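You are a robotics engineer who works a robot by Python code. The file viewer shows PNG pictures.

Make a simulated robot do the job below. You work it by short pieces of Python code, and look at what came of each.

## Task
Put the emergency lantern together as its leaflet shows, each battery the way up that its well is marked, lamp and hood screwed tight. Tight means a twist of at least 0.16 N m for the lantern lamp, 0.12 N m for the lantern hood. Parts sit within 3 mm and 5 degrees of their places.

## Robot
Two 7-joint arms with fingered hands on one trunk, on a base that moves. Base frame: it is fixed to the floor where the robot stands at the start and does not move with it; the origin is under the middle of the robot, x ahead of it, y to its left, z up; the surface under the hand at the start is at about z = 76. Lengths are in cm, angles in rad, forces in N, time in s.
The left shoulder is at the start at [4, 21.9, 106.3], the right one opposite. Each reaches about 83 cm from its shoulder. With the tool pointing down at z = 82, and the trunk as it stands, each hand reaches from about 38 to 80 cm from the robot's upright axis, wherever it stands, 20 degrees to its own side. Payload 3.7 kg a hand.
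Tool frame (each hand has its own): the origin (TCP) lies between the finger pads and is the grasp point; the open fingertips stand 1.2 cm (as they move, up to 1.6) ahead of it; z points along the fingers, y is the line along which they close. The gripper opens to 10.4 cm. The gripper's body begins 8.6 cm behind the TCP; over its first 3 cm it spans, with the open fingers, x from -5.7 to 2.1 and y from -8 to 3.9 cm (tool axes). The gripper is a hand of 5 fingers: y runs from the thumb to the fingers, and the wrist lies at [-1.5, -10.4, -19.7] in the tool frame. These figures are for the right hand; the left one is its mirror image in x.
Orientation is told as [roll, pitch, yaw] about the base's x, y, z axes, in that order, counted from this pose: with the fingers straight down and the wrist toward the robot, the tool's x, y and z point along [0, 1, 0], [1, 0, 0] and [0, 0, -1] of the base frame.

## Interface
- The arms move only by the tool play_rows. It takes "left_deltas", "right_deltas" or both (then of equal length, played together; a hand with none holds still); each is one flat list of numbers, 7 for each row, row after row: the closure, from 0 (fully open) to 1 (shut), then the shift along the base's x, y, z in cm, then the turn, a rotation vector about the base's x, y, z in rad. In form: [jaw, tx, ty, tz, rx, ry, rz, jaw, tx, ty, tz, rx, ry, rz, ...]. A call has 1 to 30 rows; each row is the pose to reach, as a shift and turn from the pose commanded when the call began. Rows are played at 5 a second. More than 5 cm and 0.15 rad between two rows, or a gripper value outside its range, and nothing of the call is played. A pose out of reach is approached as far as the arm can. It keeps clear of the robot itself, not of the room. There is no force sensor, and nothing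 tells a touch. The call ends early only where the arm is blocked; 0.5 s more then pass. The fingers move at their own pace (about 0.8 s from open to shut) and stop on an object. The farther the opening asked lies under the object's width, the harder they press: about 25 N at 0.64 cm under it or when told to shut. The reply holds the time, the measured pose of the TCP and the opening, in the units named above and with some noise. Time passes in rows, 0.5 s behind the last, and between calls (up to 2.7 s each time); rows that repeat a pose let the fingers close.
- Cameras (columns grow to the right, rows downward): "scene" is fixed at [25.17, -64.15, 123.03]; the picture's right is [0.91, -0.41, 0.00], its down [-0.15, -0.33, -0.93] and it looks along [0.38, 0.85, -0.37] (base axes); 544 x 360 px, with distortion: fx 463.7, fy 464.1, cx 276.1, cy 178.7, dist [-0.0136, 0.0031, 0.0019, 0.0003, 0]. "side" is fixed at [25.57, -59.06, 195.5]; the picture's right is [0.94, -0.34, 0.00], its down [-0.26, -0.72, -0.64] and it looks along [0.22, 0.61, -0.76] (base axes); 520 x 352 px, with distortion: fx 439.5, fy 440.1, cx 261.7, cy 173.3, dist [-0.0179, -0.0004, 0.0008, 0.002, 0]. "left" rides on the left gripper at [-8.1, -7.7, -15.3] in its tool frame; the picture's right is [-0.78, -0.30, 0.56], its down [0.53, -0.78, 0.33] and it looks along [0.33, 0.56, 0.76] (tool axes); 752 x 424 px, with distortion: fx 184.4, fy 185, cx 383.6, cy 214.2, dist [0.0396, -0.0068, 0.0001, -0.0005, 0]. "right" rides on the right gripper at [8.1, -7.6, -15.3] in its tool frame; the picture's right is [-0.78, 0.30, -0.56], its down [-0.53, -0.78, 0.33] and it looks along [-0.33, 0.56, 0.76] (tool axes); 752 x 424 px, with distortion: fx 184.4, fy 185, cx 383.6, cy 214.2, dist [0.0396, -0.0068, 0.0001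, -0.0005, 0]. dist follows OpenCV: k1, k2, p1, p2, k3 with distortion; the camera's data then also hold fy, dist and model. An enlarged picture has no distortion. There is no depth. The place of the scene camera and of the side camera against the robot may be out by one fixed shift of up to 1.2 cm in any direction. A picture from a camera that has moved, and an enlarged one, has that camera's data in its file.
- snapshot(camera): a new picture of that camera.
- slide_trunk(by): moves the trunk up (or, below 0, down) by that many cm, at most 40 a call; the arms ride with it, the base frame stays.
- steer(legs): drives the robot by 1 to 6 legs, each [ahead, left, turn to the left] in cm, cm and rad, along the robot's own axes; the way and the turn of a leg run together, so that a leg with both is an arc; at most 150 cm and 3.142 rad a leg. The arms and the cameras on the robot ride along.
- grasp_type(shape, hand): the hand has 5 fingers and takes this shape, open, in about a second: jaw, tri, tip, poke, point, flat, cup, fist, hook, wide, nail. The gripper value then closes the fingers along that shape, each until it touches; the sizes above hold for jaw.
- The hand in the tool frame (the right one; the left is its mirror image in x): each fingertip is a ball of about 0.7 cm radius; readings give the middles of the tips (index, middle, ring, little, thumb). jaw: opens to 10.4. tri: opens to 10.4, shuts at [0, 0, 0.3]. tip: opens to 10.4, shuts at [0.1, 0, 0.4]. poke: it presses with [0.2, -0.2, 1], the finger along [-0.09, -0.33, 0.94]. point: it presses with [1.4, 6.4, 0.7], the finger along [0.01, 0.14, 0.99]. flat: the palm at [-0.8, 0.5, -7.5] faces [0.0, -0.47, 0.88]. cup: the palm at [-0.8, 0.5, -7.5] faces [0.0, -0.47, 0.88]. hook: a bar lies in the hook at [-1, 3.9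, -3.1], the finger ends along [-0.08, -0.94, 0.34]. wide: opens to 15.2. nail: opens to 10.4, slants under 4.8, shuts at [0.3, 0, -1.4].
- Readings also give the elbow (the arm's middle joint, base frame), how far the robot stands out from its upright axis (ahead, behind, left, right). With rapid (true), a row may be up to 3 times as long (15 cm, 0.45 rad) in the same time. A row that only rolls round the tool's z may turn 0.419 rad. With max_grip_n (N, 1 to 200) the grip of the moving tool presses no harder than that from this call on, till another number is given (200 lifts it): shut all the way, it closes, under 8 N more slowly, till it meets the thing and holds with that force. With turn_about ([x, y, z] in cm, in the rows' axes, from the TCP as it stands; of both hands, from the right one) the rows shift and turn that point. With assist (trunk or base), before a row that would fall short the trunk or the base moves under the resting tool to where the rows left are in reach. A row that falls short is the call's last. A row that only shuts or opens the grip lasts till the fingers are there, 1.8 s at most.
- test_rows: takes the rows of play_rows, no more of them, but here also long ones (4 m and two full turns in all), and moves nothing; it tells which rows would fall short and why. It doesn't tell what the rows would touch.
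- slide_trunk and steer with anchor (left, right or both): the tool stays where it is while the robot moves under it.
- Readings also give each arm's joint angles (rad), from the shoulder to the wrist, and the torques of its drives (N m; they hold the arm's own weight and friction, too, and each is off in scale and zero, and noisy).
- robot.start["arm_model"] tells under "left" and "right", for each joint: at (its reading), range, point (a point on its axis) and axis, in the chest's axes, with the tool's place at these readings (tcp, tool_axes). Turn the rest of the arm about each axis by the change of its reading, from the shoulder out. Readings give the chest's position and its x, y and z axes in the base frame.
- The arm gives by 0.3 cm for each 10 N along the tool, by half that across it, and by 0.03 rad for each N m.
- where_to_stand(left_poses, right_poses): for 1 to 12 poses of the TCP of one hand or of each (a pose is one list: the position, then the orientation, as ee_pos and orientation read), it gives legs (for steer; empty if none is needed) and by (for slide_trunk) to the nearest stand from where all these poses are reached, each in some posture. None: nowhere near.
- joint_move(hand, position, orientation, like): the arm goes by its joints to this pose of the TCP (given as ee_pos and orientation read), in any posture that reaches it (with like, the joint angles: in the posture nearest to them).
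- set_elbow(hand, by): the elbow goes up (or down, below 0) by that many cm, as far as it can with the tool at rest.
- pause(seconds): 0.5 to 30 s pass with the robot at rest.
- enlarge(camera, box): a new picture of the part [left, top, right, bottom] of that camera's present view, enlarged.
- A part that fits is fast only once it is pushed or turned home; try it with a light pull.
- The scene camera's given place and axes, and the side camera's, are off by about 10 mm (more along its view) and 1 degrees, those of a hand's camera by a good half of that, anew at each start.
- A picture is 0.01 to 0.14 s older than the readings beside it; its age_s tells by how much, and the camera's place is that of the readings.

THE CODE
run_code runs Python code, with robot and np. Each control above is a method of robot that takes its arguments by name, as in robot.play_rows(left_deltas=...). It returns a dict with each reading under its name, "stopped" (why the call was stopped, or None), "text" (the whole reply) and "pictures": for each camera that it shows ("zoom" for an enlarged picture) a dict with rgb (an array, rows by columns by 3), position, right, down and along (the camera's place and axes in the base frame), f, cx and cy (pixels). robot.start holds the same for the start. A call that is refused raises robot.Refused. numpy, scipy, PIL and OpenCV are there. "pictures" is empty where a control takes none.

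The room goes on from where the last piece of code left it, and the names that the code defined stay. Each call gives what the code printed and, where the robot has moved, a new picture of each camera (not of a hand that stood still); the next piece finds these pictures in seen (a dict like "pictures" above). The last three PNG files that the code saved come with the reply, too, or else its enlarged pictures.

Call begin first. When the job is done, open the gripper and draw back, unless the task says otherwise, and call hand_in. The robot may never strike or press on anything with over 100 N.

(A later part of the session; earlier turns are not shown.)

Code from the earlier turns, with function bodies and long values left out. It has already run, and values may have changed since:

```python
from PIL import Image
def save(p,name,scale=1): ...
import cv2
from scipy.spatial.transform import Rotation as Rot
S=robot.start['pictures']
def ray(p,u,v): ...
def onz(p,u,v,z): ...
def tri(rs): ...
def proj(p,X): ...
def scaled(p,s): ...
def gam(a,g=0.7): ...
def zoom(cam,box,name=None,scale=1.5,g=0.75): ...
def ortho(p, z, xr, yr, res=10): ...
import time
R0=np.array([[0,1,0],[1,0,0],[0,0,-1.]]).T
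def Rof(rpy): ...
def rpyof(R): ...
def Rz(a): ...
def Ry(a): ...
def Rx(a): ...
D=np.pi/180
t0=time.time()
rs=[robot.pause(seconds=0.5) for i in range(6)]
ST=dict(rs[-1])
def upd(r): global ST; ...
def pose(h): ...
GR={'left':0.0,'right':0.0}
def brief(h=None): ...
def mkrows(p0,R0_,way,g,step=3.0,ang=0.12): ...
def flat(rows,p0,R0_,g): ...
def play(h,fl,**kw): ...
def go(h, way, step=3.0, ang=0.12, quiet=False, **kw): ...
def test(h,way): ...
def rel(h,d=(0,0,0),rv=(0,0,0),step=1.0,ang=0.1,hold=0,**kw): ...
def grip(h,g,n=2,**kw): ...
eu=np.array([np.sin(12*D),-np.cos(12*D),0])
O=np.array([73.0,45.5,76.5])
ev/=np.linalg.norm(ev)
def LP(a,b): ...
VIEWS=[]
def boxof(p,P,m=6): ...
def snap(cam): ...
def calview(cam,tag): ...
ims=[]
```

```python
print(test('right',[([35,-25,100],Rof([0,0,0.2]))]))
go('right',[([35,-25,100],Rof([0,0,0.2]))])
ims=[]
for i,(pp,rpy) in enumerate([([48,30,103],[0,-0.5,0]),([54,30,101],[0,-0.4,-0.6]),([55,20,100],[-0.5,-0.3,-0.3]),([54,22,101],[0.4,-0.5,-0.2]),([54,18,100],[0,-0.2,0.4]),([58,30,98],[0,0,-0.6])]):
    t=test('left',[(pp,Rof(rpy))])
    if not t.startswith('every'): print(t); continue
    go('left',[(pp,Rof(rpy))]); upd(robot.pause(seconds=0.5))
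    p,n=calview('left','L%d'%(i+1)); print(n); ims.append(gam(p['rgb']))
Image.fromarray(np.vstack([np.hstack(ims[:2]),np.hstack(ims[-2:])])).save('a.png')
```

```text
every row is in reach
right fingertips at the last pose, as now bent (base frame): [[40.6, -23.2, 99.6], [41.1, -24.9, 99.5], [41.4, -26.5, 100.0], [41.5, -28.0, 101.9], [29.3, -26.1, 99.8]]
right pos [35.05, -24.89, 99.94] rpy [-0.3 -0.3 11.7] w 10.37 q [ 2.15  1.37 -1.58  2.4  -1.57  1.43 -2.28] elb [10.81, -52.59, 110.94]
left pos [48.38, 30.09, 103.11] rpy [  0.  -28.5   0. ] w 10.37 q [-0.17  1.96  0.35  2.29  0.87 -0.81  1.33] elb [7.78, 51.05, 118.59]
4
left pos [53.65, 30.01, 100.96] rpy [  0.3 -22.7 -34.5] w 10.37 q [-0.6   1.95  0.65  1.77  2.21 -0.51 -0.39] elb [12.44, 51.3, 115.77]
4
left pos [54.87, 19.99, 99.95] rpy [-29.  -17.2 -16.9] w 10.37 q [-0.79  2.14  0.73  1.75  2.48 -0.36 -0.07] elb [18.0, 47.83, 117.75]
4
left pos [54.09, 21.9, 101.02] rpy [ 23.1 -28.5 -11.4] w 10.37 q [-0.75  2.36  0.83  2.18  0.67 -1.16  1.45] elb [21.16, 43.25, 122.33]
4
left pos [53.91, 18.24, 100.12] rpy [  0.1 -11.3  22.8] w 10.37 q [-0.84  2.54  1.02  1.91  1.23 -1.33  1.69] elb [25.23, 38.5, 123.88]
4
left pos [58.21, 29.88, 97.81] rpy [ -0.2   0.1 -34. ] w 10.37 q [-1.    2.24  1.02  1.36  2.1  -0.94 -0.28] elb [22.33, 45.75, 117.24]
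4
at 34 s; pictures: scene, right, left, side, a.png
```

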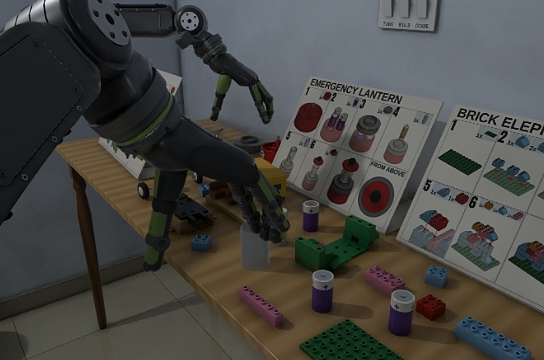

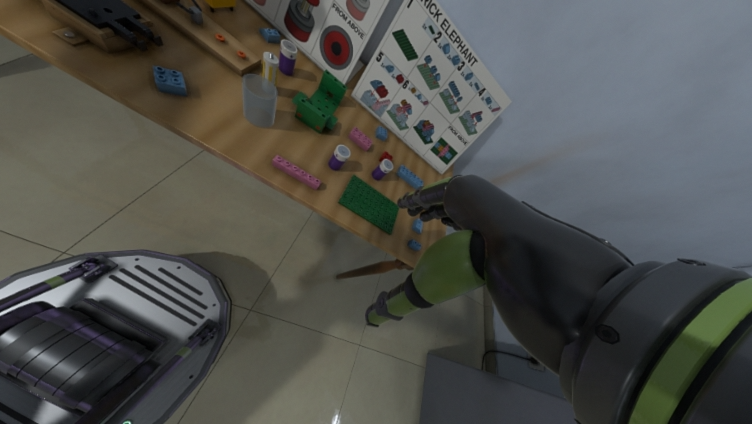

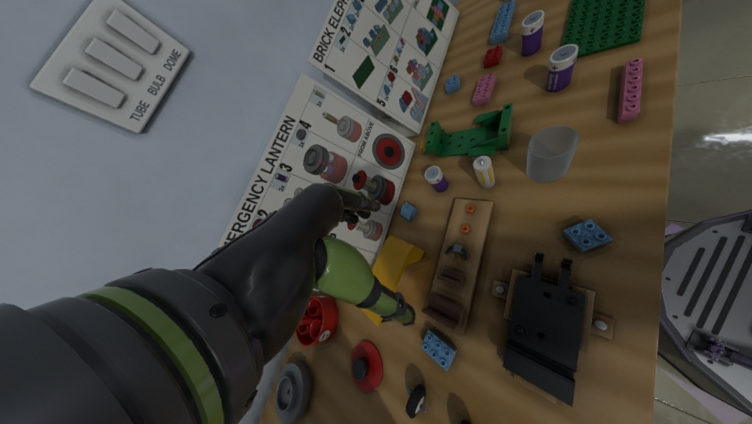

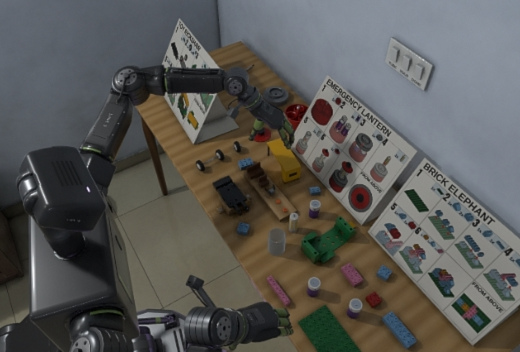

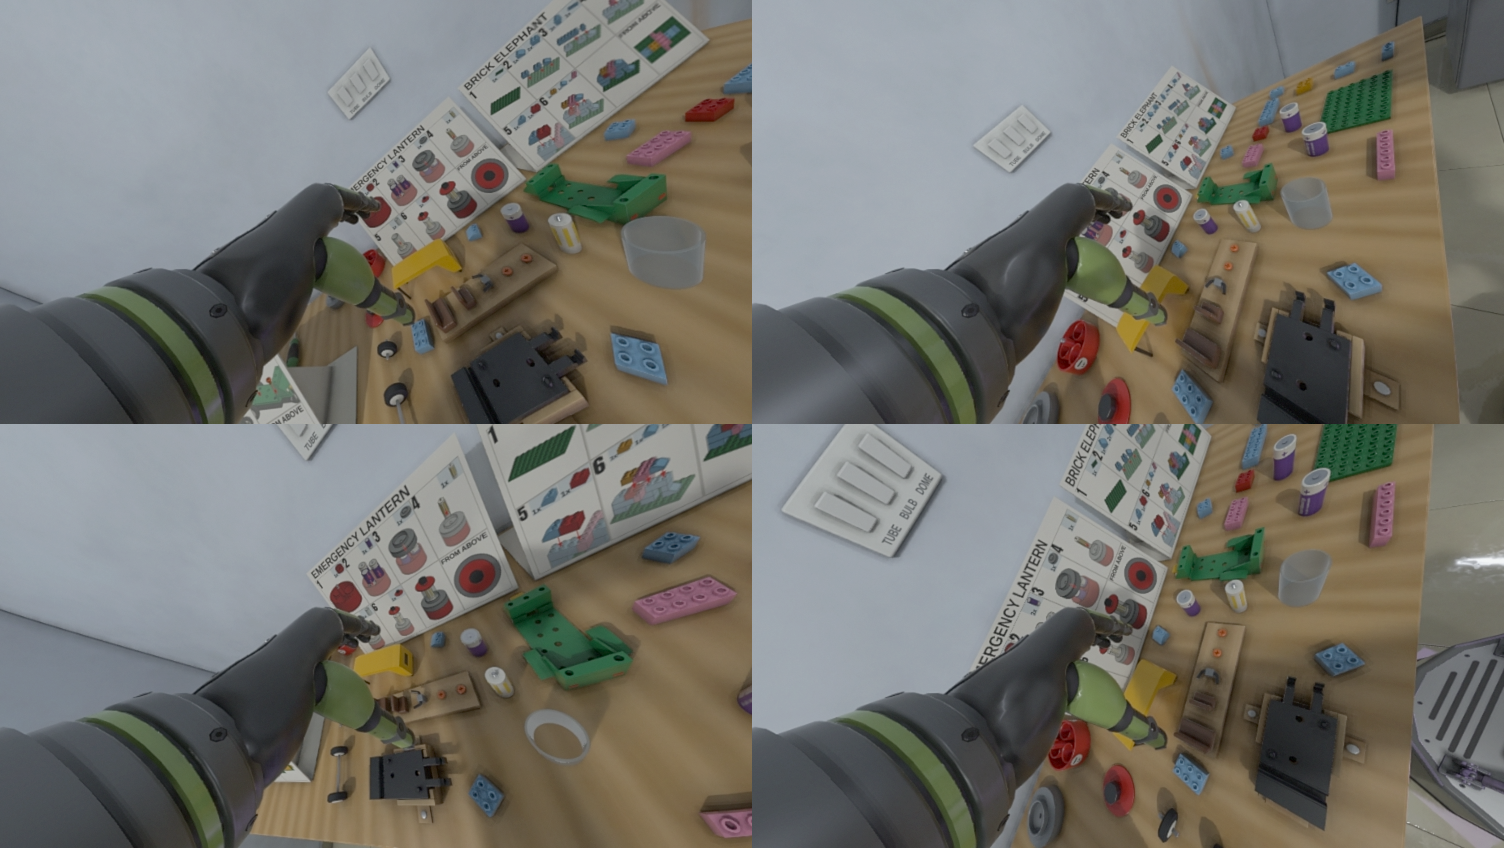

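```python
from scipy.optimize import least_squares
RES=24
def rect(p,rng):
    a=np.arange(rng[0]-2,rng[1]+2,1/RES); b=np.arange(32,-2,-1/RES)
    B,A=np.meshgrid(b,a,indexing='ij')
    uv=proj(p,LP(A.ravel(),B.ravel())).astype(np.float32)
    U=uv[:,0].reshape(A.shape);V=uv[:,1].reshape(A.shape)
    g=cv2.cvtColor(np.asarray(p['rgb']).astype(np.uint8),cv2.COLOR_RGB2GRAY)
    im=cv2.remap(g,U,V,cv2.INTER_CUBIC)
    m=((U>3)&(U<g.shape[1]-4)&(V>3)&(V<g.shape[0]-4)).astype(np.uint8)
    im=cv2.GaussianBlur(im,(0,0),1.0)
    im=np.clip(im*(220./np.percentile(im[m>0],90)),0,255).astype(np.uint8)
    return im,m,U,V
for v in VIEWS: v['rect']=rect(v['p'],v['rng'])
sift=cv2.SIFT_create()
for v in VIEWS: v['kp'],v['des']=sift.detectAndCompute(v['rect'][0],v['rect'][1])
OBS=[] # (pointid,viewidx,u,v)
pid=0; PTS=[]
from scipy.ndimage import map_coordinates
for rng in [(0,21),(21,42),(45,66),(66,87)]:
    idx=[i for i,v in enumerate(VIEWS) if v['rng']==rng]
    ref=max(idx,key=lambda i:len(VIEWS[i]['kp'])); rv=VIEWS[ref]
    cs=cv2.goodFeaturesToTrack(rv['rect'][0],60,0.05,30,mask=cv2.erode(rv['rect'][1],np.ones((31,31),np.uint8)))[:,0]
    tracks=[[(ref,c)] for c in cs]
    for i in idx:
        if i==ref: continue
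        v=VIEWS[i]
        if v['des'] is None or len(v['kp'])<10: continue
        ms=[m for m,n in cv2.BFMatcher().knnMatch(rv['des'],v['des'],k=2) if m.distance<0.75*n.distance]
        if len(ms)<12: continue
        Hm,inl=cv2.findHomography(np.float32([rv['kp'][m.queryIdx].pt for m in ms]),np.float32([v['kp'][m.trainIdx].pt for m in ms]),cv2.RANSAC,2.0)
        if Hm is None or inl.sum()<12: continue
        w=cv2.warpPerspective(v['rect'][0],Hm,rv['rect'][0].shape[::-1],flags=cv2.WARP_INVERSE_MAP|cv2.INTER_CUBIC)
        wm=cv2.warpPerspective(v['rect'][1],Hm,rv['rect'][0].shape[::-1],flags=cv2.WARP_INVERSE_MAP)
        n=0
        for k,c in enumerate(cs):
            x,y=int(c[0]),int(c[1]); r_=14;s_=4
            if x<r_+s_ or y<r_+s_ or x>=w.shape[1]-r_-s_ or y>=w.shape[0]-r_-s_: continue
            if wm[y-r_-s_:y+r_+s_+1,x-r_-s_:x+r_+s_+1].min()==0: continue
            cc=cv2.matchTemplate(w[y-r_-s_:y+r_+s_+1,x-r_-s_:x+r_+s_+1],rv['rect'][0][y-r_:y+r_+1,x-r_:x+r_+1],cv2.TM_CCOEFF_NORMED)
            j,l=np.unravel_index(cc.argmax(),cc.shape)
            if cc.max()<0.9 or j in(0,2*s_) or l in(0,2*s_): continue
            dy=0.5*(cc[j-1,l]-cc[j+1,l])/(cc[j-1,l]-2*cc[j,l]+cc[j+1,l]); dx=0.5*(cc[j,l-1]-cc[j,l+1])/(cc[j,l-1]-2*cc[j,l]+cc[j,l+1])
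            q=cv2.perspectiveTransform(np.float32([[[x+l-s_+dx,y+j-s_+dy]]]),Hm)[0,0]
            tracks[k].append((i,q)); n+=1
    for t in tracks:
        if len(t)<4: continue
        for i,c in t:
            U,V=VIEWS[i]['rect'][2:]
            OBS.append((pid,i,float(map_coordinates(U,[[c[1]],[c[0]]],order=1)[0]),float(map_coordinates(V,[[c[1]],[c[0]]],order=1)[0])))
        c=t[0][1]; PTS.append(LP(rng[0]-2+c[0]/RES,32-c[1]/RES)); pid+=1
from collections import Counter
print(pid,len(OBS),Counter(VIEWS[o[1]]['tag'] for o in OBS))
```

```text
222 2321 Counter({'side0': 214, 'L1': 200, 'L3': 176, 'R1': 174, 'scene0': 173, 'R3': 161, 'R0': 160, 'L4': 159, 'L2': 156, 'L6': 150, 'R2': 143, 'R4': 129, 'L5': 128, 'L0': 112, 'R5': 86})
at 34 s; pictures: none, as the robot has not moved
```

```python
from scipy.sparse import lil_matrix
CAMS=['left','right','scene','side']
def corr(p,d):
    q=dict(p); M=np.stack([p['right'],p['down'],p['along']],1)
    U_,_,Vt=np.linalg.svd(M); M=U_@Vt
    q['position']=np.array(p['position'])+M@d[:3]
    M2=M@Rot.from_rotvec(d[3:6]).as_matrix()
    q['right'],q['down'],q['along']=M2.T
    if len(d)>6:
        q['f']=p['f']*(1+d[6])
        if 'fy' in p: q['fy']=p['fy']*(1+d[6])
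    return q
OB=np.array(OBS); tags=sorted(set(v['tag'] for v in VIEWS if v['cam'] in('left','right')))
NP=7
def resid(x,sf=0.003,sp=0.03,sr=0.001):
    C=x[:4*NP].reshape(4,NP); T=x[4*NP:4*NP+6*len(tags)].reshape(-1,6); P=x[4*NP+6*len(tags):].reshape(-1,3)
    out=np.zeros((len(OB),2))
    for i,v in enumerate(VIEWS):
        m=OB[:,1]==i
        if not m.any(): continue
        q=corr(v['p'],C[CAMS.index(v['cam'])])
        if v['tag'] in tags: q=corr(q,T[tags.index(v['tag'])])
        X=P[OB[m,0].astype(int)]
        dist=(X-q['position'])@q['along']
        out[m]=(proj(q,X)-OB[m,2:])/q['f']*dist[:,None]/0.03
    pr=(C/np.array([[.6]*3+[.012]*3+[sf]]*2+[[1.5]*3+[.02]*3+[sf]]*2)).ravel()
    return np.concatenate([out.ravel(),pr,(T/np.array([sp]*3+[sr]*3)).ravel()])
x0=np.concatenate([np.zeros(4*NP+6*len(tags)),np.array(PTS).ravel()])
n0=4*NP+6*len(tags)
Sp=lil_matrix((2*len(OB)+n0,len(x0)),dtype=int)
for k,o in enumerate(OB):
    v=VIEWS[int(o[1])]; c=CAMS.index(v['cam'])
    Sp[2*k:2*k+2,c*NP:(c+1)*NP]=1; Sp[2*k:2*k+2,n0+3*int(o[0]):n0+3*int(o[0])+3]=1
    if v['tag'] in tags: t=tags.index(v['tag']); Sp[2*k:2*k+2,4*NP+6*t:4*NP+6*t+6]=1
for k in range(n0): Sp[2*len(OB)+k,k]=1
from scipy.optimize._numdiff import approx_derivative, group_columns
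import scipy.sparse as sps
Spc=Sp.tocsc(); grp=group_columns(Spc)
def solveBA(x,**kw):
    for it in range(8):
        r=resid(x,**kw); J=approx_derivative(lambda y:resid(y,**kw),x,method='2-point',abs_step=1e-6,sparsity=(Spc,grp))
        w=np.ones_like(r); 
        if it>1: w[:2*len(OB)]=1/(1+(r[:2*len(OB)]/1.5)**2)
        Hh=(J.T@sps.diags(w)@J).toarray(); x=x-np.linalg.solve(Hh,J.T@(w*r))
    return x,resid(x,**kw),np.sqrt(np.diag(np.linalg.inv(Hh)))
xs,r,sd=solveBA(x0)
np.set_printoptions(precision=4)
print('med res cm',np.median(np.abs(r[:2*len(OB)]))*0.03)
print(xs[:4*NP].reshape(4,NP)); print(sd[:4*NP].reshape(4,NP)); print(tags); print(xs[4*NP:n0].reshape(-1,6))
np.set_printoptions(precision=2)
```

```text
med res cm 0.0032437276006469914
[[-0.1477 -0.5528 -0.5118 -0.0085 -0.0019 -0.0023  0.0003]
 [-0.8342 -0.0097  0.2588  0.0007 -0.0094  0.0054  0.0007]
 [-0.4016  0.7184 -0.1955  0.0015  0.0028 -0.0025 -0.0033]
 [-1.2215  0.8038  0.8444  0.0043 -0.0041 -0.008  -0.0013]]
[[0.0328 0.0363 0.0509 0.0007 0.0008 0.0007 0.0006]
 [0.0337 0.0365 0.0443 0.0008 0.0008 0.0008 0.0005]
 [0.0805 0.0892 0.1342 0.0009 0.0009 0.0008 0.0013]
 [0.1138 0.1123 0.2166 0.0008 0.0009 0.0008 0.0015]]
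['L0', 'L1', 'L2', 'L3', 'L4', 'L5', 'L6', 'R0', 'R1', 'R2', 'R3', 'R4', 'R5']
[[ 0.0175 -0.0087 -0.0134  0.0005  0.0001 -0.0002]
 [-0.0649 -0.0215  0.0382  0.0001 -0.0017 -0.0003]
 [-0.0438 -0.0241 -0.0257  0.0002 -0.0011  0.    ]
 [ 0.0179 -0.0115 -0.0747  0.0012  0.0006 -0.0011]
 [ 0.0651  0.0407  0.0543 -0.0014  0.0014  0.0007]
 [ 0.0252  0.0363 -0.0057 -0.0004  0.0003  0.0005]
 [-0.0173 -0.0126  0.0257 -0.0002  0.0005  0.0004]
 [ 0.0308 -0.0068  0.0882 -0.0001  0.0014 -0.0009]
 [ 0.0122 -0.0129  0.0027  0.0007 -0.001   0.0005]
 [-0.0163  0.0003  0.0288 -0.0014 -0.0002 -0.0008]
 [-0.0307  0.0305 -0.0644 -0.0002 -0.0003 -0.0003]
 [ 0.0107  0.0394 -0.0649  0.     -0.0004  0.0008]
 [-0.0088 -0.0506  0.0103  0.001   0.0005  0.0007]]
at 34 s; pictures: none, as the robot has not moved
```

```python
CAL={c:xs[i*NP:(i+1)*NP].copy() for i,c in enumerate(CAMS)}
np.save('cal.npy',xs[:4*NP])
def cal(cam,p):
    q=corr(p,CAL[cam]); q['cam']=cam; return q
def snapc(cam): return cal(cam,robot.snapshot(camera=cam)['pictures'][cam])
def look(cam,X,half=6,name=None,scale=1.0,full=None,g=0.75):
    p=full or snapc(cam); X=np.array(X,float); H,W=p['rgb'].shape[:2]
    uv=proj(p,[X+half*np.array(s) for s in[(1,0,0),(-1,0,0),(0,1,0),(0,-1,0),(0,0,1),(0,0,-1)]])
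    b=[max(0,uv[:,0].min()),max(0,uv[:,1].min()),min(W,uv[:,0].max()),min(H,uv[:,1].max())]
    q=cal(cam,robot.enlarge(camera=cam,box=[int(round(x)) for x in b])['pictures']['zoom'])
    if scale!=1: q=scaled(q,scale)
    if name: Image.fromarray(gam(q['rgb'],g)).save(name)
    return q
def circ(c,r,n=72,R=None,a0=0,a1=2*np.pi):
    t=np.linspace(a0,a1,n,endpoint=False); P=np.stack([r*np.cos(t),r*np.sin(t),0*t],1)
    if R is not None: P=P@R.T
    return P+np.array(c,float)
def draw(p,curves=(),pts=(),g=0.75):
    im=np.ascontiguousarray(gam(p['rgb'],g))
    cols=[(0,255,0),(255,255,0),(0,255,255),(255,0,255),(255,128,0),(255,255,255)]
    for k,c in enumerate(curves):
        for u,v in proj(p,c):
            if abs(u)<5000 and abs(v)<5000: cv2.circle(im,(int(round(u*16)),int(round(v*16))),12,cols[k%6],-1,cv2.LINE_AA,4)
    for X in pts:
        u,v=proj(p,X)[0]
        if abs(u)<5000 and abs(v)<5000: cv2.drawMarker(im,(int(round(u)),int(round(v))),(255,0,255),cv2.MARKER_CROSS,9,1)
    return im
def mosaic(ims,name,cols=2):
    h=max(i.shape[0] for i in ims);w=max(i.shape[1] for i in ims); n=len(ims); rows=(n+cols-1)//cols
    M=np.zeros((rows*h,min(cols,n)*w,3),np.uint8)
    for k,i in enumerate(ims): M[(k//cols)*h:(k//cols)*h+i.shape[0],(k%cols)*w:(k%cols)*w+i.shape[1]]=i
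    Image.fromarray(M).save(name)
pl=look('left',[60,8,80],11,'a.png',1.6); ps=look('side',[60,8,80],11,'b.png',1.6); pr=look('right',[60,8,80],11,'c.png',1.6)
```

```text
at 34 s; pictures: a.png, b.png, c.png
```

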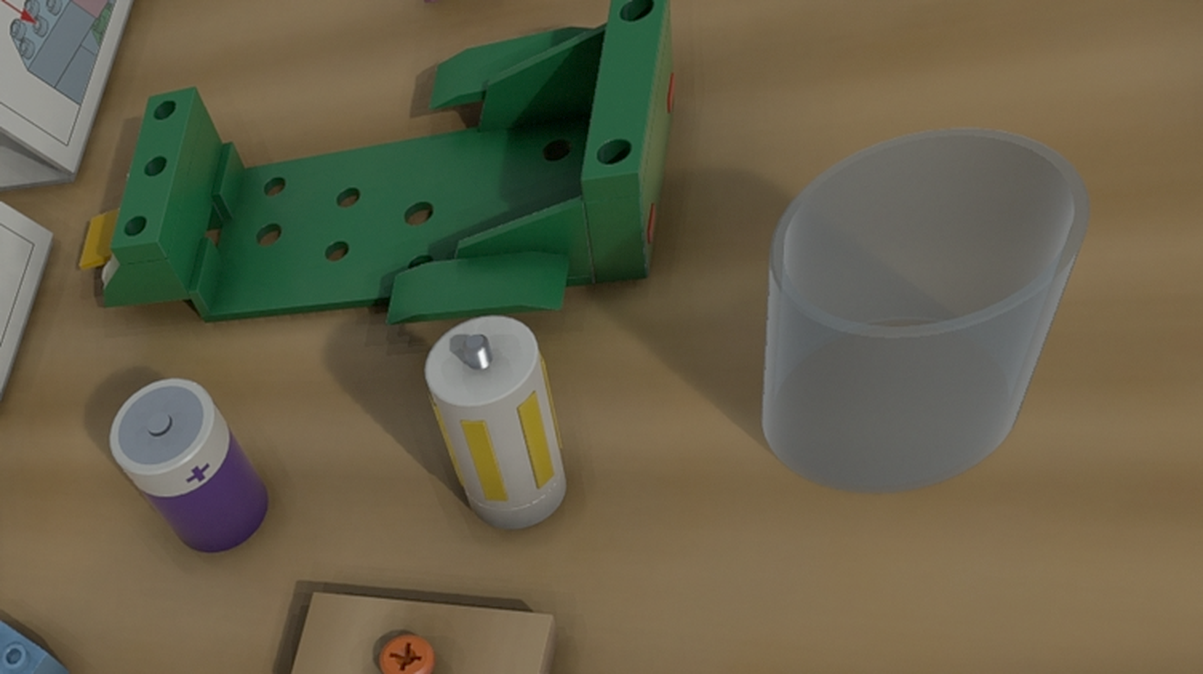

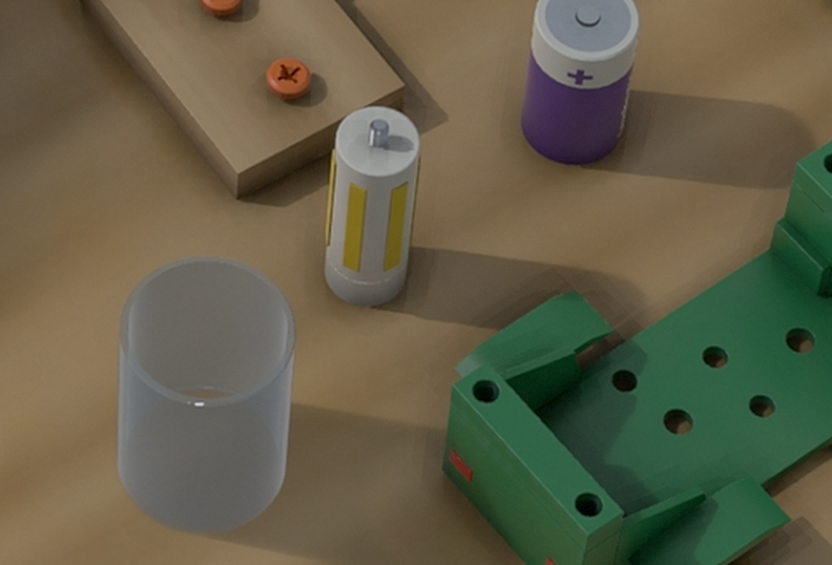

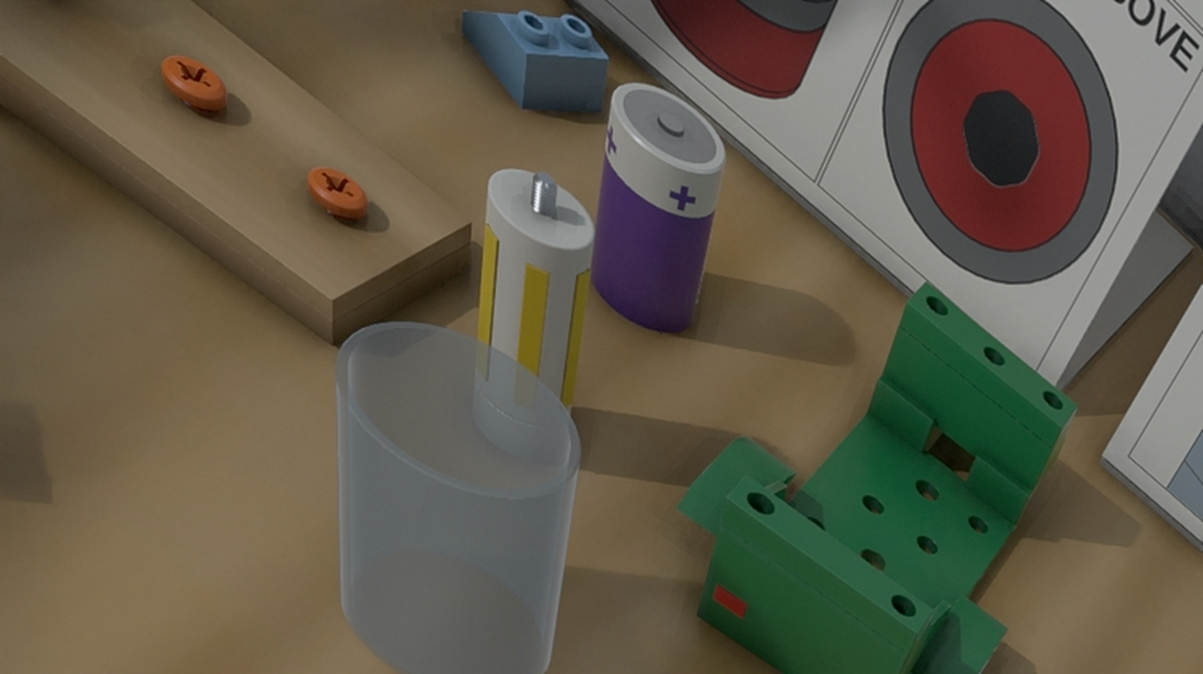

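```python
def fitpts(obs,x0,fix=()):
    # obs: list of (p,[(u,v),..]); horizontal circle x0=(cx,cy,z,r)
    x0=np.array(x0,float); free=[i for i in range(4) if i not in fix]
    def f(y):
        x=x0.copy();x[free]=y; out=[]
        for p,uvs in obs:
            C=proj(p,circ(x[:3],x[3],720)); s=((x[:3]-p['position'])@p['along'])/p['f']
            for u in uvs:
                d=np.linalg.norm(C-u,axis=1);k=d.argmin();t=C[(k+1)%720]-C[k-1];t/=np.linalg.norm(t)
                out.append((t[0]*(u[1]-C[k,1])-t[1]*(u[0]-C[k,0]))*s)
        return np.array(out)
    s=least_squares(f,x0[free],loss='soft_l1',f_scale=0.03,diff_step=1e-5); x=x0.copy();x[free]=s.x
    return x,round(float(np.sqrt(np.mean(f(s.x)**2))),3)
print('batA nub',tri([ray(pl,160,423),ray(ps,588,15),ray(pr,671,123)]))
print('lamp stud top',tri([ray(pl,476,341),ray(ps,379,126),ray(pr,543,179)]))
print('board corner bottom',tri([ray(ps,238,197),ray(pr,334,343)]))
print('lamp top',fitpts([(pl,[(426,370),(490,316),(538,345),(470,405),(450,333),(520,385)]),(ps,[(336,141),(420,141),(378,107),(378,177)]),(pr,[(488,185),(515,170),(593,228),(563,249)])],(59.5,10,83.5,1.3)))
print('lamp bot',fitpts([(pl,[(513,528),(480,517),(550,513),(565,490)]),(ps,[(365,306),(330,287),(400,290)]),(pr,[(530,464),(490,440)])],(59.5,10,76,1.3)))
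print('globe top',fitpts([(pl,[(770,258),(965,128),(1088,205),(900,337),(830,170),(1040,280)]),(ps,[(120,330),(296,330),(207,257),(207,404)]),(pr,[(336,360),(393,321),(580,455),(520,497),(400,451)])],(53,5,84,2.8)))
print('globe in',fitpts([(pl,[(785,250),(1073,205),(900,324),(965,137)]),(ps,[(129,330),(286,330),(207,396)]),(pr,[(348,365),(568,452),(515,488)])],(53,5,84,2.5)))
print('globe bot',fitpts([(pl,[(880,492),(780,455),(990,460)]),(ps,[(200,529),(125,488),(275,495)])],(53,5,76,2.8)))
print('bat top',fitpts([(pl,[(111,437),(172,379),(140,391)]),(pr,[(640,84),(725,155),(690,107)])],(69,13,82,1.7),fix=(3,)))
print('bat bot',fitpts([(pl,[(212,551),(268,503),(250,537)]),(ps,[(570,163),(530,144),(610,146)]),(pr,[(670,332),(615,310)])],(69,13,76,1.7)))
pl2=look('left',[74,62,79],14,'a.png',1.6); ps2=look('side',[74,62,79],14,'b.png',1.6); pc2=look('scene',[74,62,79],14,'c.png',1.6)
```

```text
batA nub (array([67.83, 13.89, 82.05]), [0.03, 0.06, 0.05])
lamp stud top (array([59.2 , 10.71, 84.26]), [0.04, 0.06, 0.09])
board corner bottom (array([56.52, 14.9 , 75.84]), [0.01, 0.01])
lamp top (array([59.22, 10.7 , 83.38,  1.3 ]), 0.038)
lamp bot (array([59.28, 10.67, 75.89,  1.24]), 0.039)
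globe top (array([51.87,  6.  , 83.5 ,  2.61]), 0.053)
globe in (array([51.84,  6.01, 83.58,  2.37]), 0.046)
globe bot (array([51.8 ,  6.02, 76.61,  2.8 ]), 0.069)
bat top (array([69.23, 13.43, 82.85,  1.7 ]), 0.496)
bat bot (array([67.79, 13.89, 75.97,  1.55]), 0.029)
at 34 s; pictures: a.png, b.png, c.png
```

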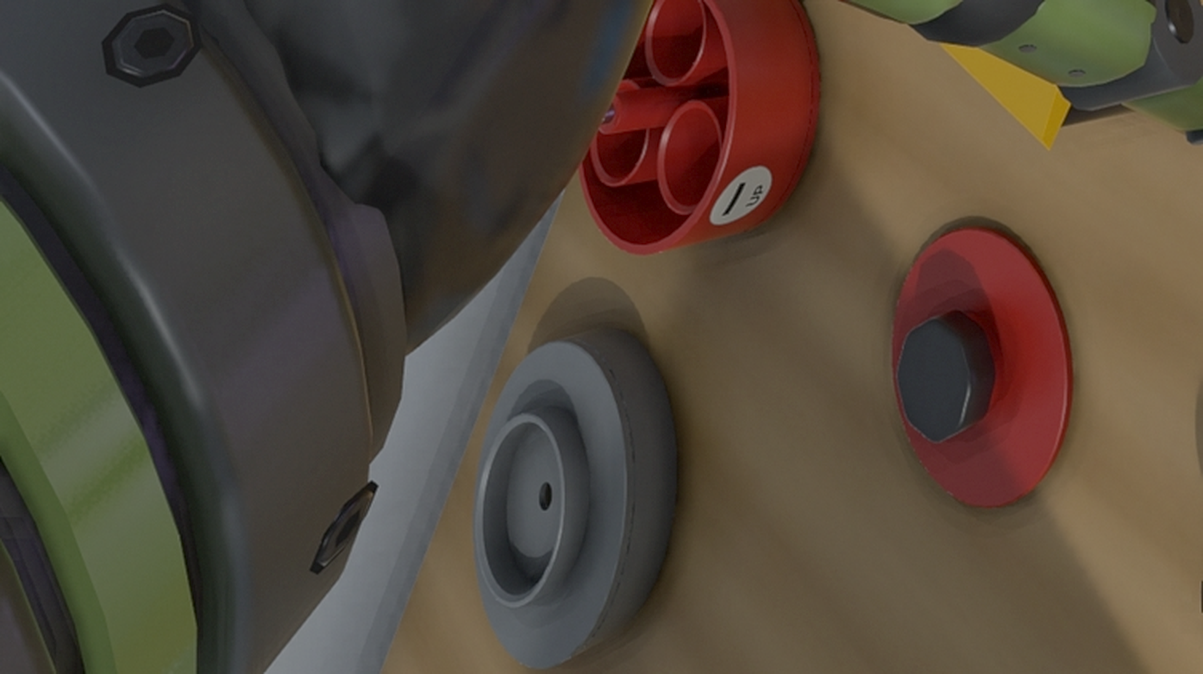

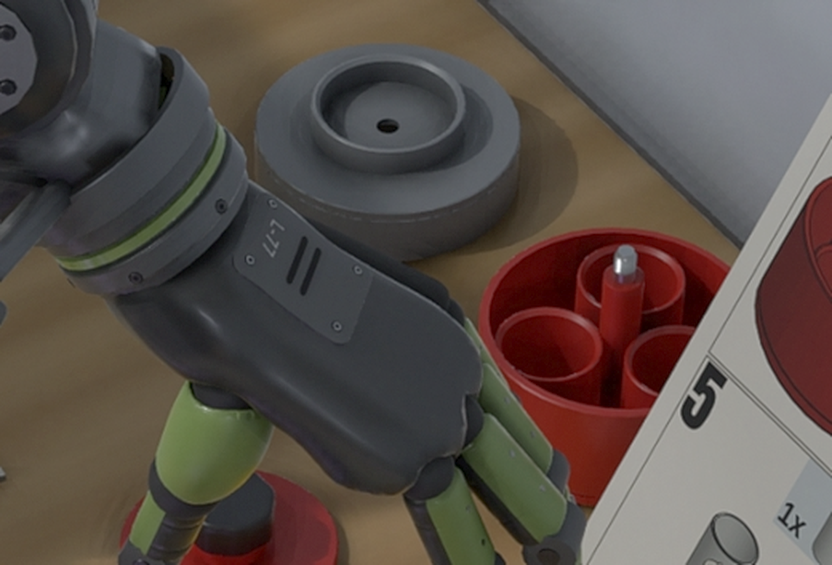

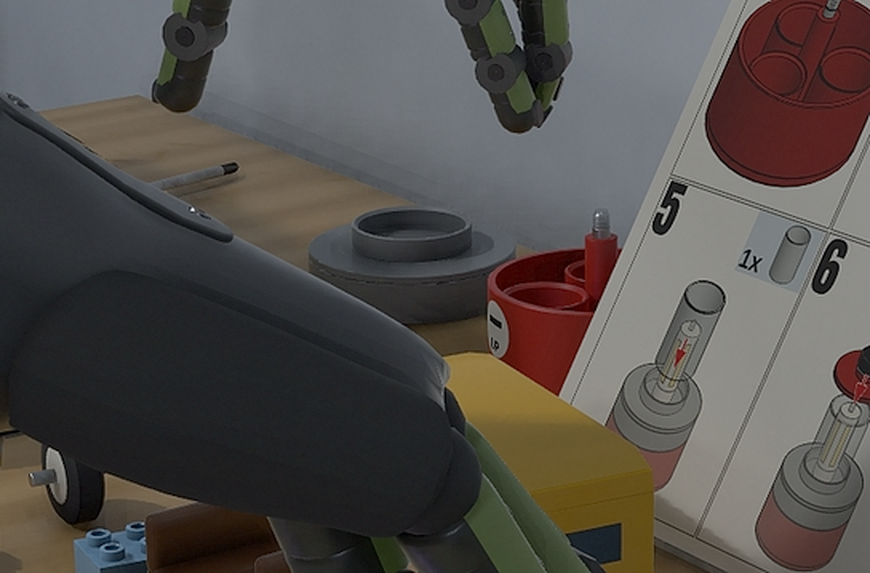

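```python
def fitc(obs,x0,fix=()):
    # robust: back-project the points on plane z, compare the radius
    x0=np.array(x0,float); free=[i for i in range(4) if i not in fix]
    rays=[ray(p,*u) for p,uvs in obs for u in uvs]
    def f(y):
        x=x0.copy();x[free]=y; out=[]
        for o,d in rays:
            X=o+d*(x[2]-o[2])/d[2]; v=X[:2]-x[:2]; n=v/np.linalg.norm(v)
            out.append((np.linalg.norm(v)-x[3])/np.sqrt(1+((n@d[:2])/d[2])**2))
        return np.array(out)
    s=least_squares(f,x0[free],loss='soft_l1',f_scale=0.05); x=x0.copy();x[free]=s.x
    return x,round(float(np.sqrt(np.mean(f(s.x)**2))),3)
print('stud top',tri([ray(ps2,625,250),ray(pc2,601,211)]))
print('post top',tri([ray(ps2,623,275),ray(pc2,601,237)]))
print('cover hole',tri([ray(ps2,387,126),ray(pl2,545,496)]))
print('base rim',fitc([(ps2,[(478,320),(610,228),(520,258),(700,252),(520,392),(620,417)]),(pl2,[(640,254),(600,229),(735,110),(715,190),(722,15)]),(pc2,[(487,283),(560,251),(560,313)])],(80,57,81.5,5.2)))
print('base bot',fitc([(pl2,[(820,85),(800,175),(808,20)])],(80,57,75.9,5.2),fix=(2,3)))
print('well-',fitc([(ps2,[(496,340),(602,345),(548,307),(552,381)]),(pl2,[(657,170),(700,100),(722,135),(685,214)])],(77,58,81,1.9)))
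print('well far',fitc([(ps2,[(576,278),(685,280),(660,248),(665,312)]),(pl2,[(610,185),(592,165),(648,140)])],(83,58,81,1.9)))
print('well r',fitc([(ps2,[(621,362),(680,325),(640,336)]),(pl2,[(645,45),(670,88),(706,25),(660,0)])],(80,55,81,1.9)))
print('cover ring',fitc([(ps2,[(310,100),(465,100),(388,55),(388,150)]),(pl2,[(477,530),(530,412),(566,480),(510,607)]),(pc2,[(352,222),(472,222),(412,208),(412,237)])],(77,73,80,3)))
print('cover ring in',fitc([(ps2,[(319,100),(457,100),(388,61),(388,144)]),(pl2,[(484,530),(528,420),(560,480),(510,597)])],(77,73,80,3)))
print('cover top',fitc([(ps2,[(256,125),(521,125),(388,43),(388,211)]),(pl2,[(565,340),(627,470),(540,668),(473,530)]),(pc2,[(308,251),(515,248),(412,277)])],(77,73,79,5.2)))
print('cover bot',fitc([(ps2,[(420,261),(480,238),(518,190)]),(pl2,[(678,460),(660,560),(655,360)]),(pc2,[(420,323)])],(77,73,75.9,5.2),fix=(2,)))
print('hood',fitc([(pl2,[(975,228),(1073,385),(990,507),(893,350),(1040,270),(925,460)]),(ps2,[(338,540),(300,487),(122,520)])],(64,54,76.2,4)))
```

```text
stud top (array([79.61, 56.88, 84.  ]), [0.0, 0.0])
post top (array([79.64, 56.93, 82.76]), [0.0, 0.0])
cover hole (array([76.45, 72.84, 78.26]), [0.07, 0.07])
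base rim (array([79.46, 56.8 , 80.72,  5.12]), 0.08)
base bot (array([79.79, 57.01, 75.9 ,  5.2 ]), 0.005)
well- (array([76.91, 57.02, 80.16,  2.01]), 0.036)
well far (array([81.05, 59.19, 80.34,  2.07]), 0.049)
well r (array([80.95, 54.53, 80.21,  2.  ]), 0.048)
cover ring (array([76.43, 72.78, 79.48,  3.01]), 0.078)
cover ring in (array([76.56, 73.02, 79.24,  2.69]), 0.074)
cover top (array([76.42, 72.73, 78.35,  5.19]), 0.052)
cover bot (array([76.53, 72.62, 75.9 ,  5.17]), 0.058)
hood (array([63.64, 54.94, 75.87,  4.09]), 0.045)
at 34 s; pictures: none, as the robot has not moved
```

```python
ZT=75.9
# table front edge from left camera
pf=snapc('left')
e1=onz(pf,682,20,ZT);e2=onz(pf,655,400,ZT); print(e1,e2,np.degrees(np.arctan2(e1[0]-e2[0],e2[1]-e1[1])))
print('back edge',onz(ps2,480,0,ZT),onz(ps2,738,247,ZT))
TH=12*D; nT=np.array([np.cos(TH),np.sin(TH),0]); tT=np.array([-np.sin(TH),np.cos(TH),0])
def W(n,t,h=0): return n*nT+t*tT+np.array([0,0,ZT+h])
def T(p): p=np.array(p,float); return np.array([p[:2]@nT[:2],p[:2]@tT[:2]]+([p[2]-ZT] if len(p)>2 else []))
def orthoT(p,h,nr,tr,res=16):
    ns=np.arange(nr[1],nr[0],-1/res); ts=np.arange(tr[1],tr[0],-1/res)
    N,Tt=np.meshgrid(ns,ts,indexing='ij')
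    P=np.outer(N.ravel(),nT)+np.outer(Tt.ravel(),tT)+[0,0,ZT+h]
    uv=proj(p,P).astype(np.float32)
    im=np.ascontiguousarray(cv2.remap(gam(p['rgb']),uv[:,0].reshape(N.shape),uv[:,1].reshape(N.shape),cv2.INTER_CUBIC))
    for x in range(int(np.ceil(nr[0]/10)*10),int(nr[1])+1,10):
        v=int((nr[1]-x)*res); cv2.line(im,(0,v),(im.shape[1],v),(0,255,255),1); cv2.putText(im,str(x),(2,v-2),0,0.5,(255,255,0),1)
    for y in range(int(np.ceil(tr[0]/10)*10),int(tr[1])+1,10):
        u=int((tr[1]-y)*res); cv2.line(im,(u,0),(u,im.shape[0]),(0,255,255),1); cv2.putText(im,str(y),(u+2,14),0,0.5,(255,255,0),1)
    return im
q=look('side',W(60,-14,0),32); Image.fromarray(orthoT(q,0,(36,86),(-45,20))).save('a.png')
q=look('left',W(60,-14,0),32); Image.fromarray(orthoT(q,0,(36,86),(-45,20))).save('b.png')
qs=look('side',[61,-16,80],10,scale=1.3); qc=look('scene',[61,-16,80],10,scale=1.3); ql=look('left',[61,-16,80],10); qr=look('right',[61,-16,80],10)
mosaic([gam(x['rgb']) for x in(qs,qc,ql,qr)],'c.png'); print([x['rgb'].shape for x in(qs,qc,ql,qr)])
```

```text
[ 45.81 -21.07  75.9 ] [34.1  29.79 75.9 ] 12.963973659584026
back edge [83.93 81.72 75.9 ] [87.91 64.1  75.9 ]
[(459, 676, 3), (465, 707, 3), (421, 752, 3), (421, 752, 3)]
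at 34 s; pictures: a.png, b.png, c.png
```

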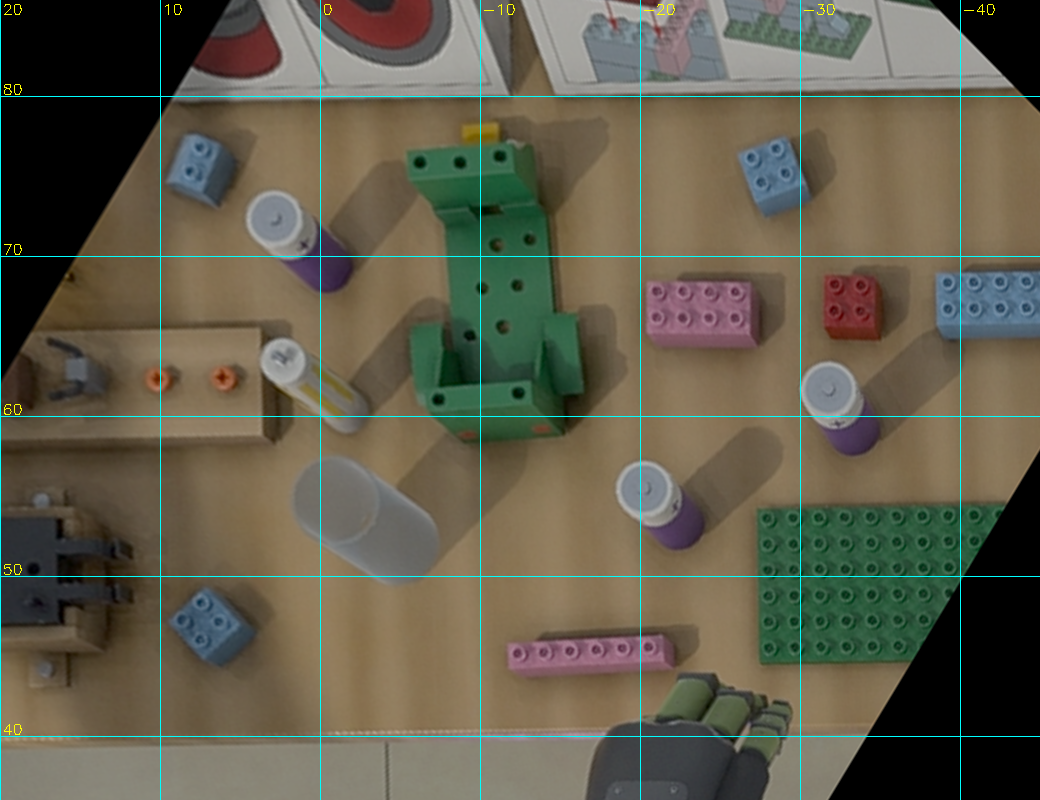

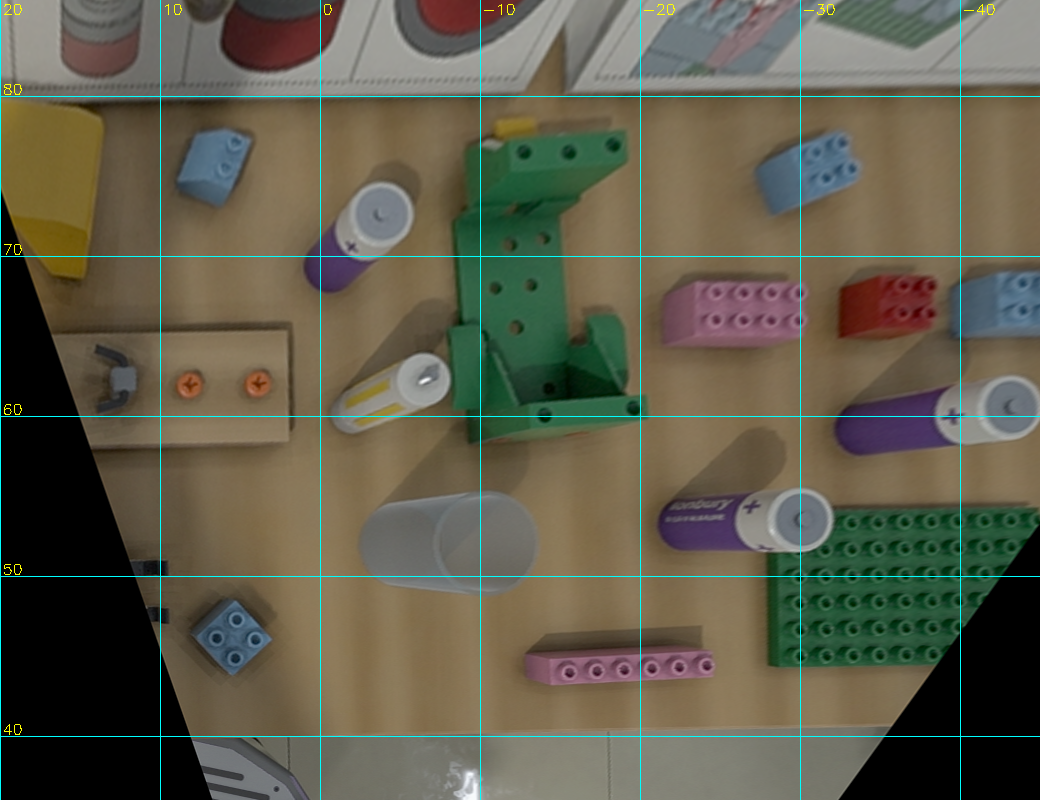

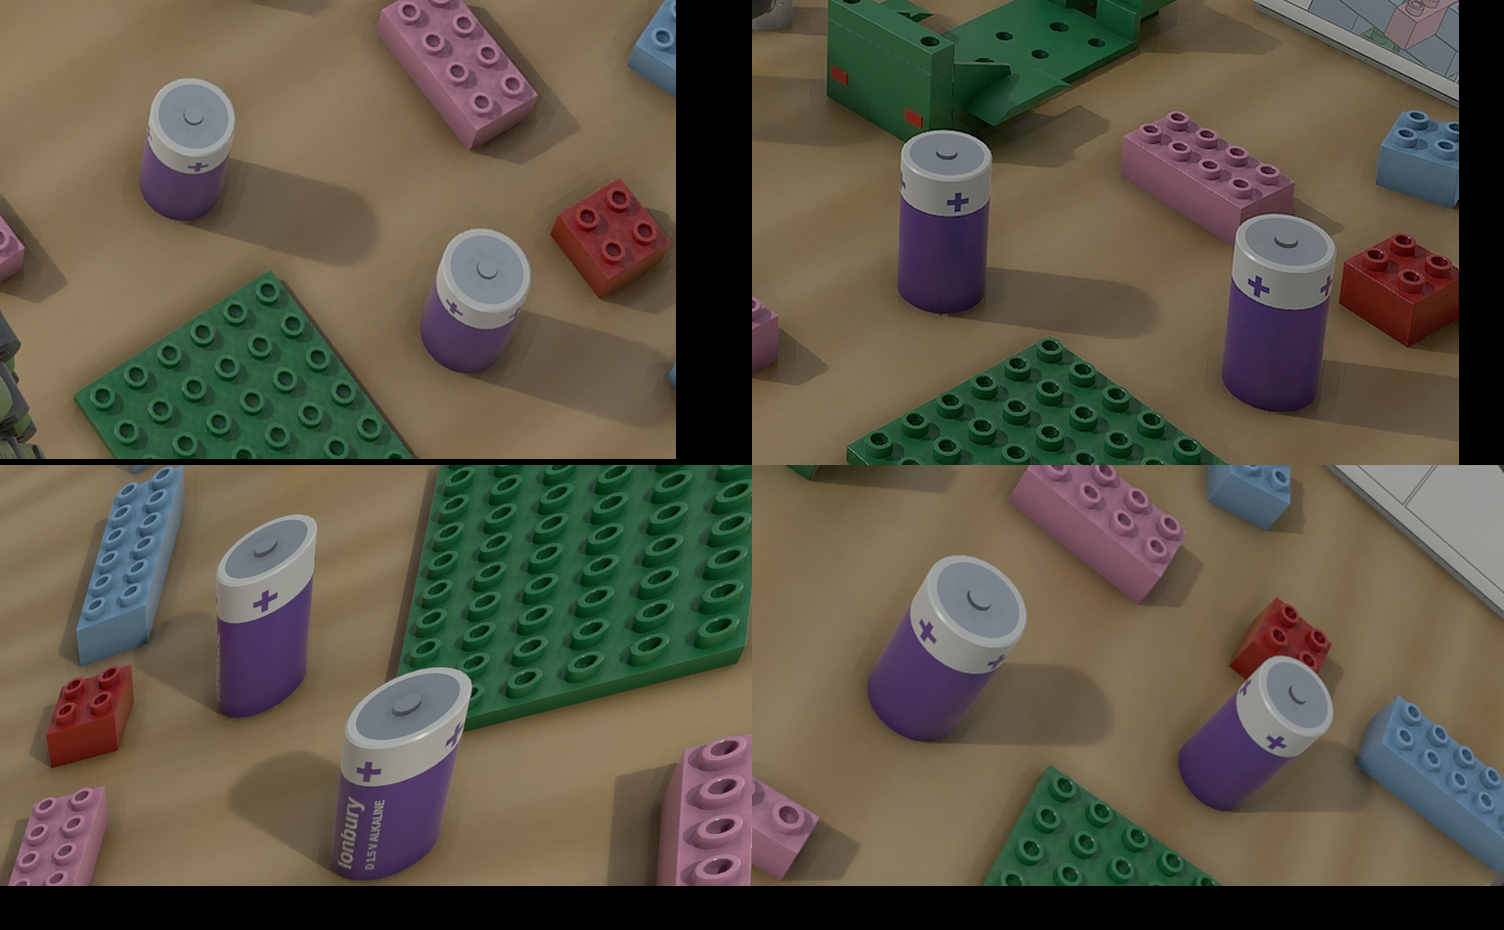

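```python
BB=tri([ray(qs,193,115),ray(qc,947-752,154),ray(ql,406,703-465),ray(qr,979-752,599-465)]); BC=tri([ray(qs,487,269),ray(qc,1286-752,241),ray(ql,265,546-465),ray(qr,1298-752,693-465)])
print(BB,BC,T(BB[0]),T(BC[0]))
AM=robot.start['arm_model']
def fk(h,q,full=False):
    m=AM[h]; R=np.eye(3); t=np.zeros(3); P=[];A=[]
    for i in range(7):
        a=R@np.array(m['axis'][i]); a/=np.linalg.norm(a); p=R@np.array(m['point'][i])+t; P.append(p);A.append(a)
        Q=Rot.from_rotvec(a*(q[i]-m['at'][i])).as_matrix(); R=Q@R; t=Q@(t-p)+p
    x=R@np.array(m['tcp'])+t; Rt=R@np.array(m['tool_axes']).T
    return (x,Rt,np.array(P),np.array(A)) if full else (x,Rt)
def ik(h,x,Rt,q0,it=60):
    q=np.array(q0,float); lo,hi=np.array(AM[h]['range']).T; lo=lo+0.04;hi=hi-0.04
    for k in range(it):
        p,R,P,A=fk(h,q,True); e=np.r_[(x-p)/25,Rot.from_matrix(Rt@R.T).as_rotvec()]
        if np.linalg.norm(e)<1e-3: return q,True
        J=np.vstack([np.cross(A,p-P).T/25,A.T]); 
        for _ in range(3):
            dq=J.T@np.linalg.solve(J@J.T+1e-3*np.eye(6),e)
            bad=((q<=lo+1e-6)&(dq<0))|((q>=hi-1e-6)&(dq>0))
            if not bad.any(): break
            J[:,bad]=0
        dq*=min(1,0.3/np.abs(dq).max()); q=np.clip(q+dq,lo,hi)
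    return q,False
for dx,dy,dz in[(42,-10,-16),(48,-10,-16),(54,-10,-16),(48,-22,-16),(54,-22,-16),(48,0,-16),(48,-10,-26),(54,-10,-26),(48,-22,-26),(54,-22,-26),(60,-22,-26),(48,-32,-26)]:
    q,ok=ik('right',np.array([dx,dy,dz]),Rof([0,0,0]),[1.9,0.8,-1.7,1.9,-1.8,1.2,-1.8]); out=[]
    for s in(1,-1):
        qq=q.copy();a=0
        while abs(a)<200:
            q2,ok2=ik('right',np.array([dx,dy,dz]),Rof([0,0,(a+s*10)*D]),qq)
            if not ok2: break
            a+=s*10;qq=q2
        out.append(a)
    print(dx,dy,dz,ok,out,q)
r=upd(robot.grasp_type(shape='tri',hand='right')); print(ST['right_fingertips'],ST['right_gripper_width'])
grip('right',0.6); print(ST['right_fingertips'],ST['right_gripper_width'])
p0_,R0_=pose('right')
mosaic([gam(look(c,p0_+[0,0,5],12)['rgb']) for c in('scene','side','left','right')],'a.png')
```

```text
(array([ 56.72, -10.93,  82.03]), [0.05, 0.05, 0.09, 0.09]) (array([ 64.74, -20.38,  82.05]), [0.02, 0.03, 0.09, 0.09]) [ 53.21 -22.48   6.13] [ 59.09 -33.4    6.15]
42 -10 -16 True [50, -200] [ 1.92  0.67 -1.8   2.26 -2.02  1.41 -1.49]
48 -10 -16 True [50, -200] [ 1.89  0.63 -1.81  2.04 -2.02  1.32 -1.65]
54 -10 -16 True [40, -120] [ 1.85  0.57 -1.81  1.8  -1.99  1.23 -1.81]
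48 -22 -16 True [30, -200] [ 1.89  1.01 -1.82  2.1  -2.01  1.22 -1.95]
54 -22 -16 True [30, -140] [ 1.85  0.9  -1.81  1.86 -1.97  1.15 -2.07]
48 0 -16 True [60, -130] [ 1.88  0.31 -1.79  1.86 -1.98  1.37 -1.51]
48 -10 -26 True [50, -200] [ 1.69  0.61 -1.93  2.02 -2.29  1.23 -1.51]
54 -10 -26 True [40, -140] [ 1.67  0.55 -1.91  1.78 -2.22  1.12 -1.67]
48 -22 -26 True [40, -200] [ 1.69  0.99 -1.94  2.09 -2.3   1.08 -1.8 ]
54 -22 -26 True [30, -200] [ 1.67  0.88 -1.91  1.84 -2.21  0.99 -1.92]
60 -22 -26 True [20, -120] [ 1.64  0.75 -1.87  1.57 -2.1   0.92 -2.08]
48 -32 -26 True [20, -200] [ 1.69  1.25 -1.93  2.01 -2.2   0.92 -2.13]
[[0.86, 5.78, 0.33], [-0.91, 5.95, 0.37], [-2.52, -0.76, -5.13], [-3.61, -0.8, -5.63], [-0.02, -6.03, 0.16]] 10.21
[[0.9, 2.86, 0.38], [-0.87, 2.82, 0.4], [-2.48, -0.71, -5.48], [-3.69, -0.81, -6.17], [0.01, -2.86, 0.27]] 4.16
at 37 s; pictures: scene, right, side, a.png
```

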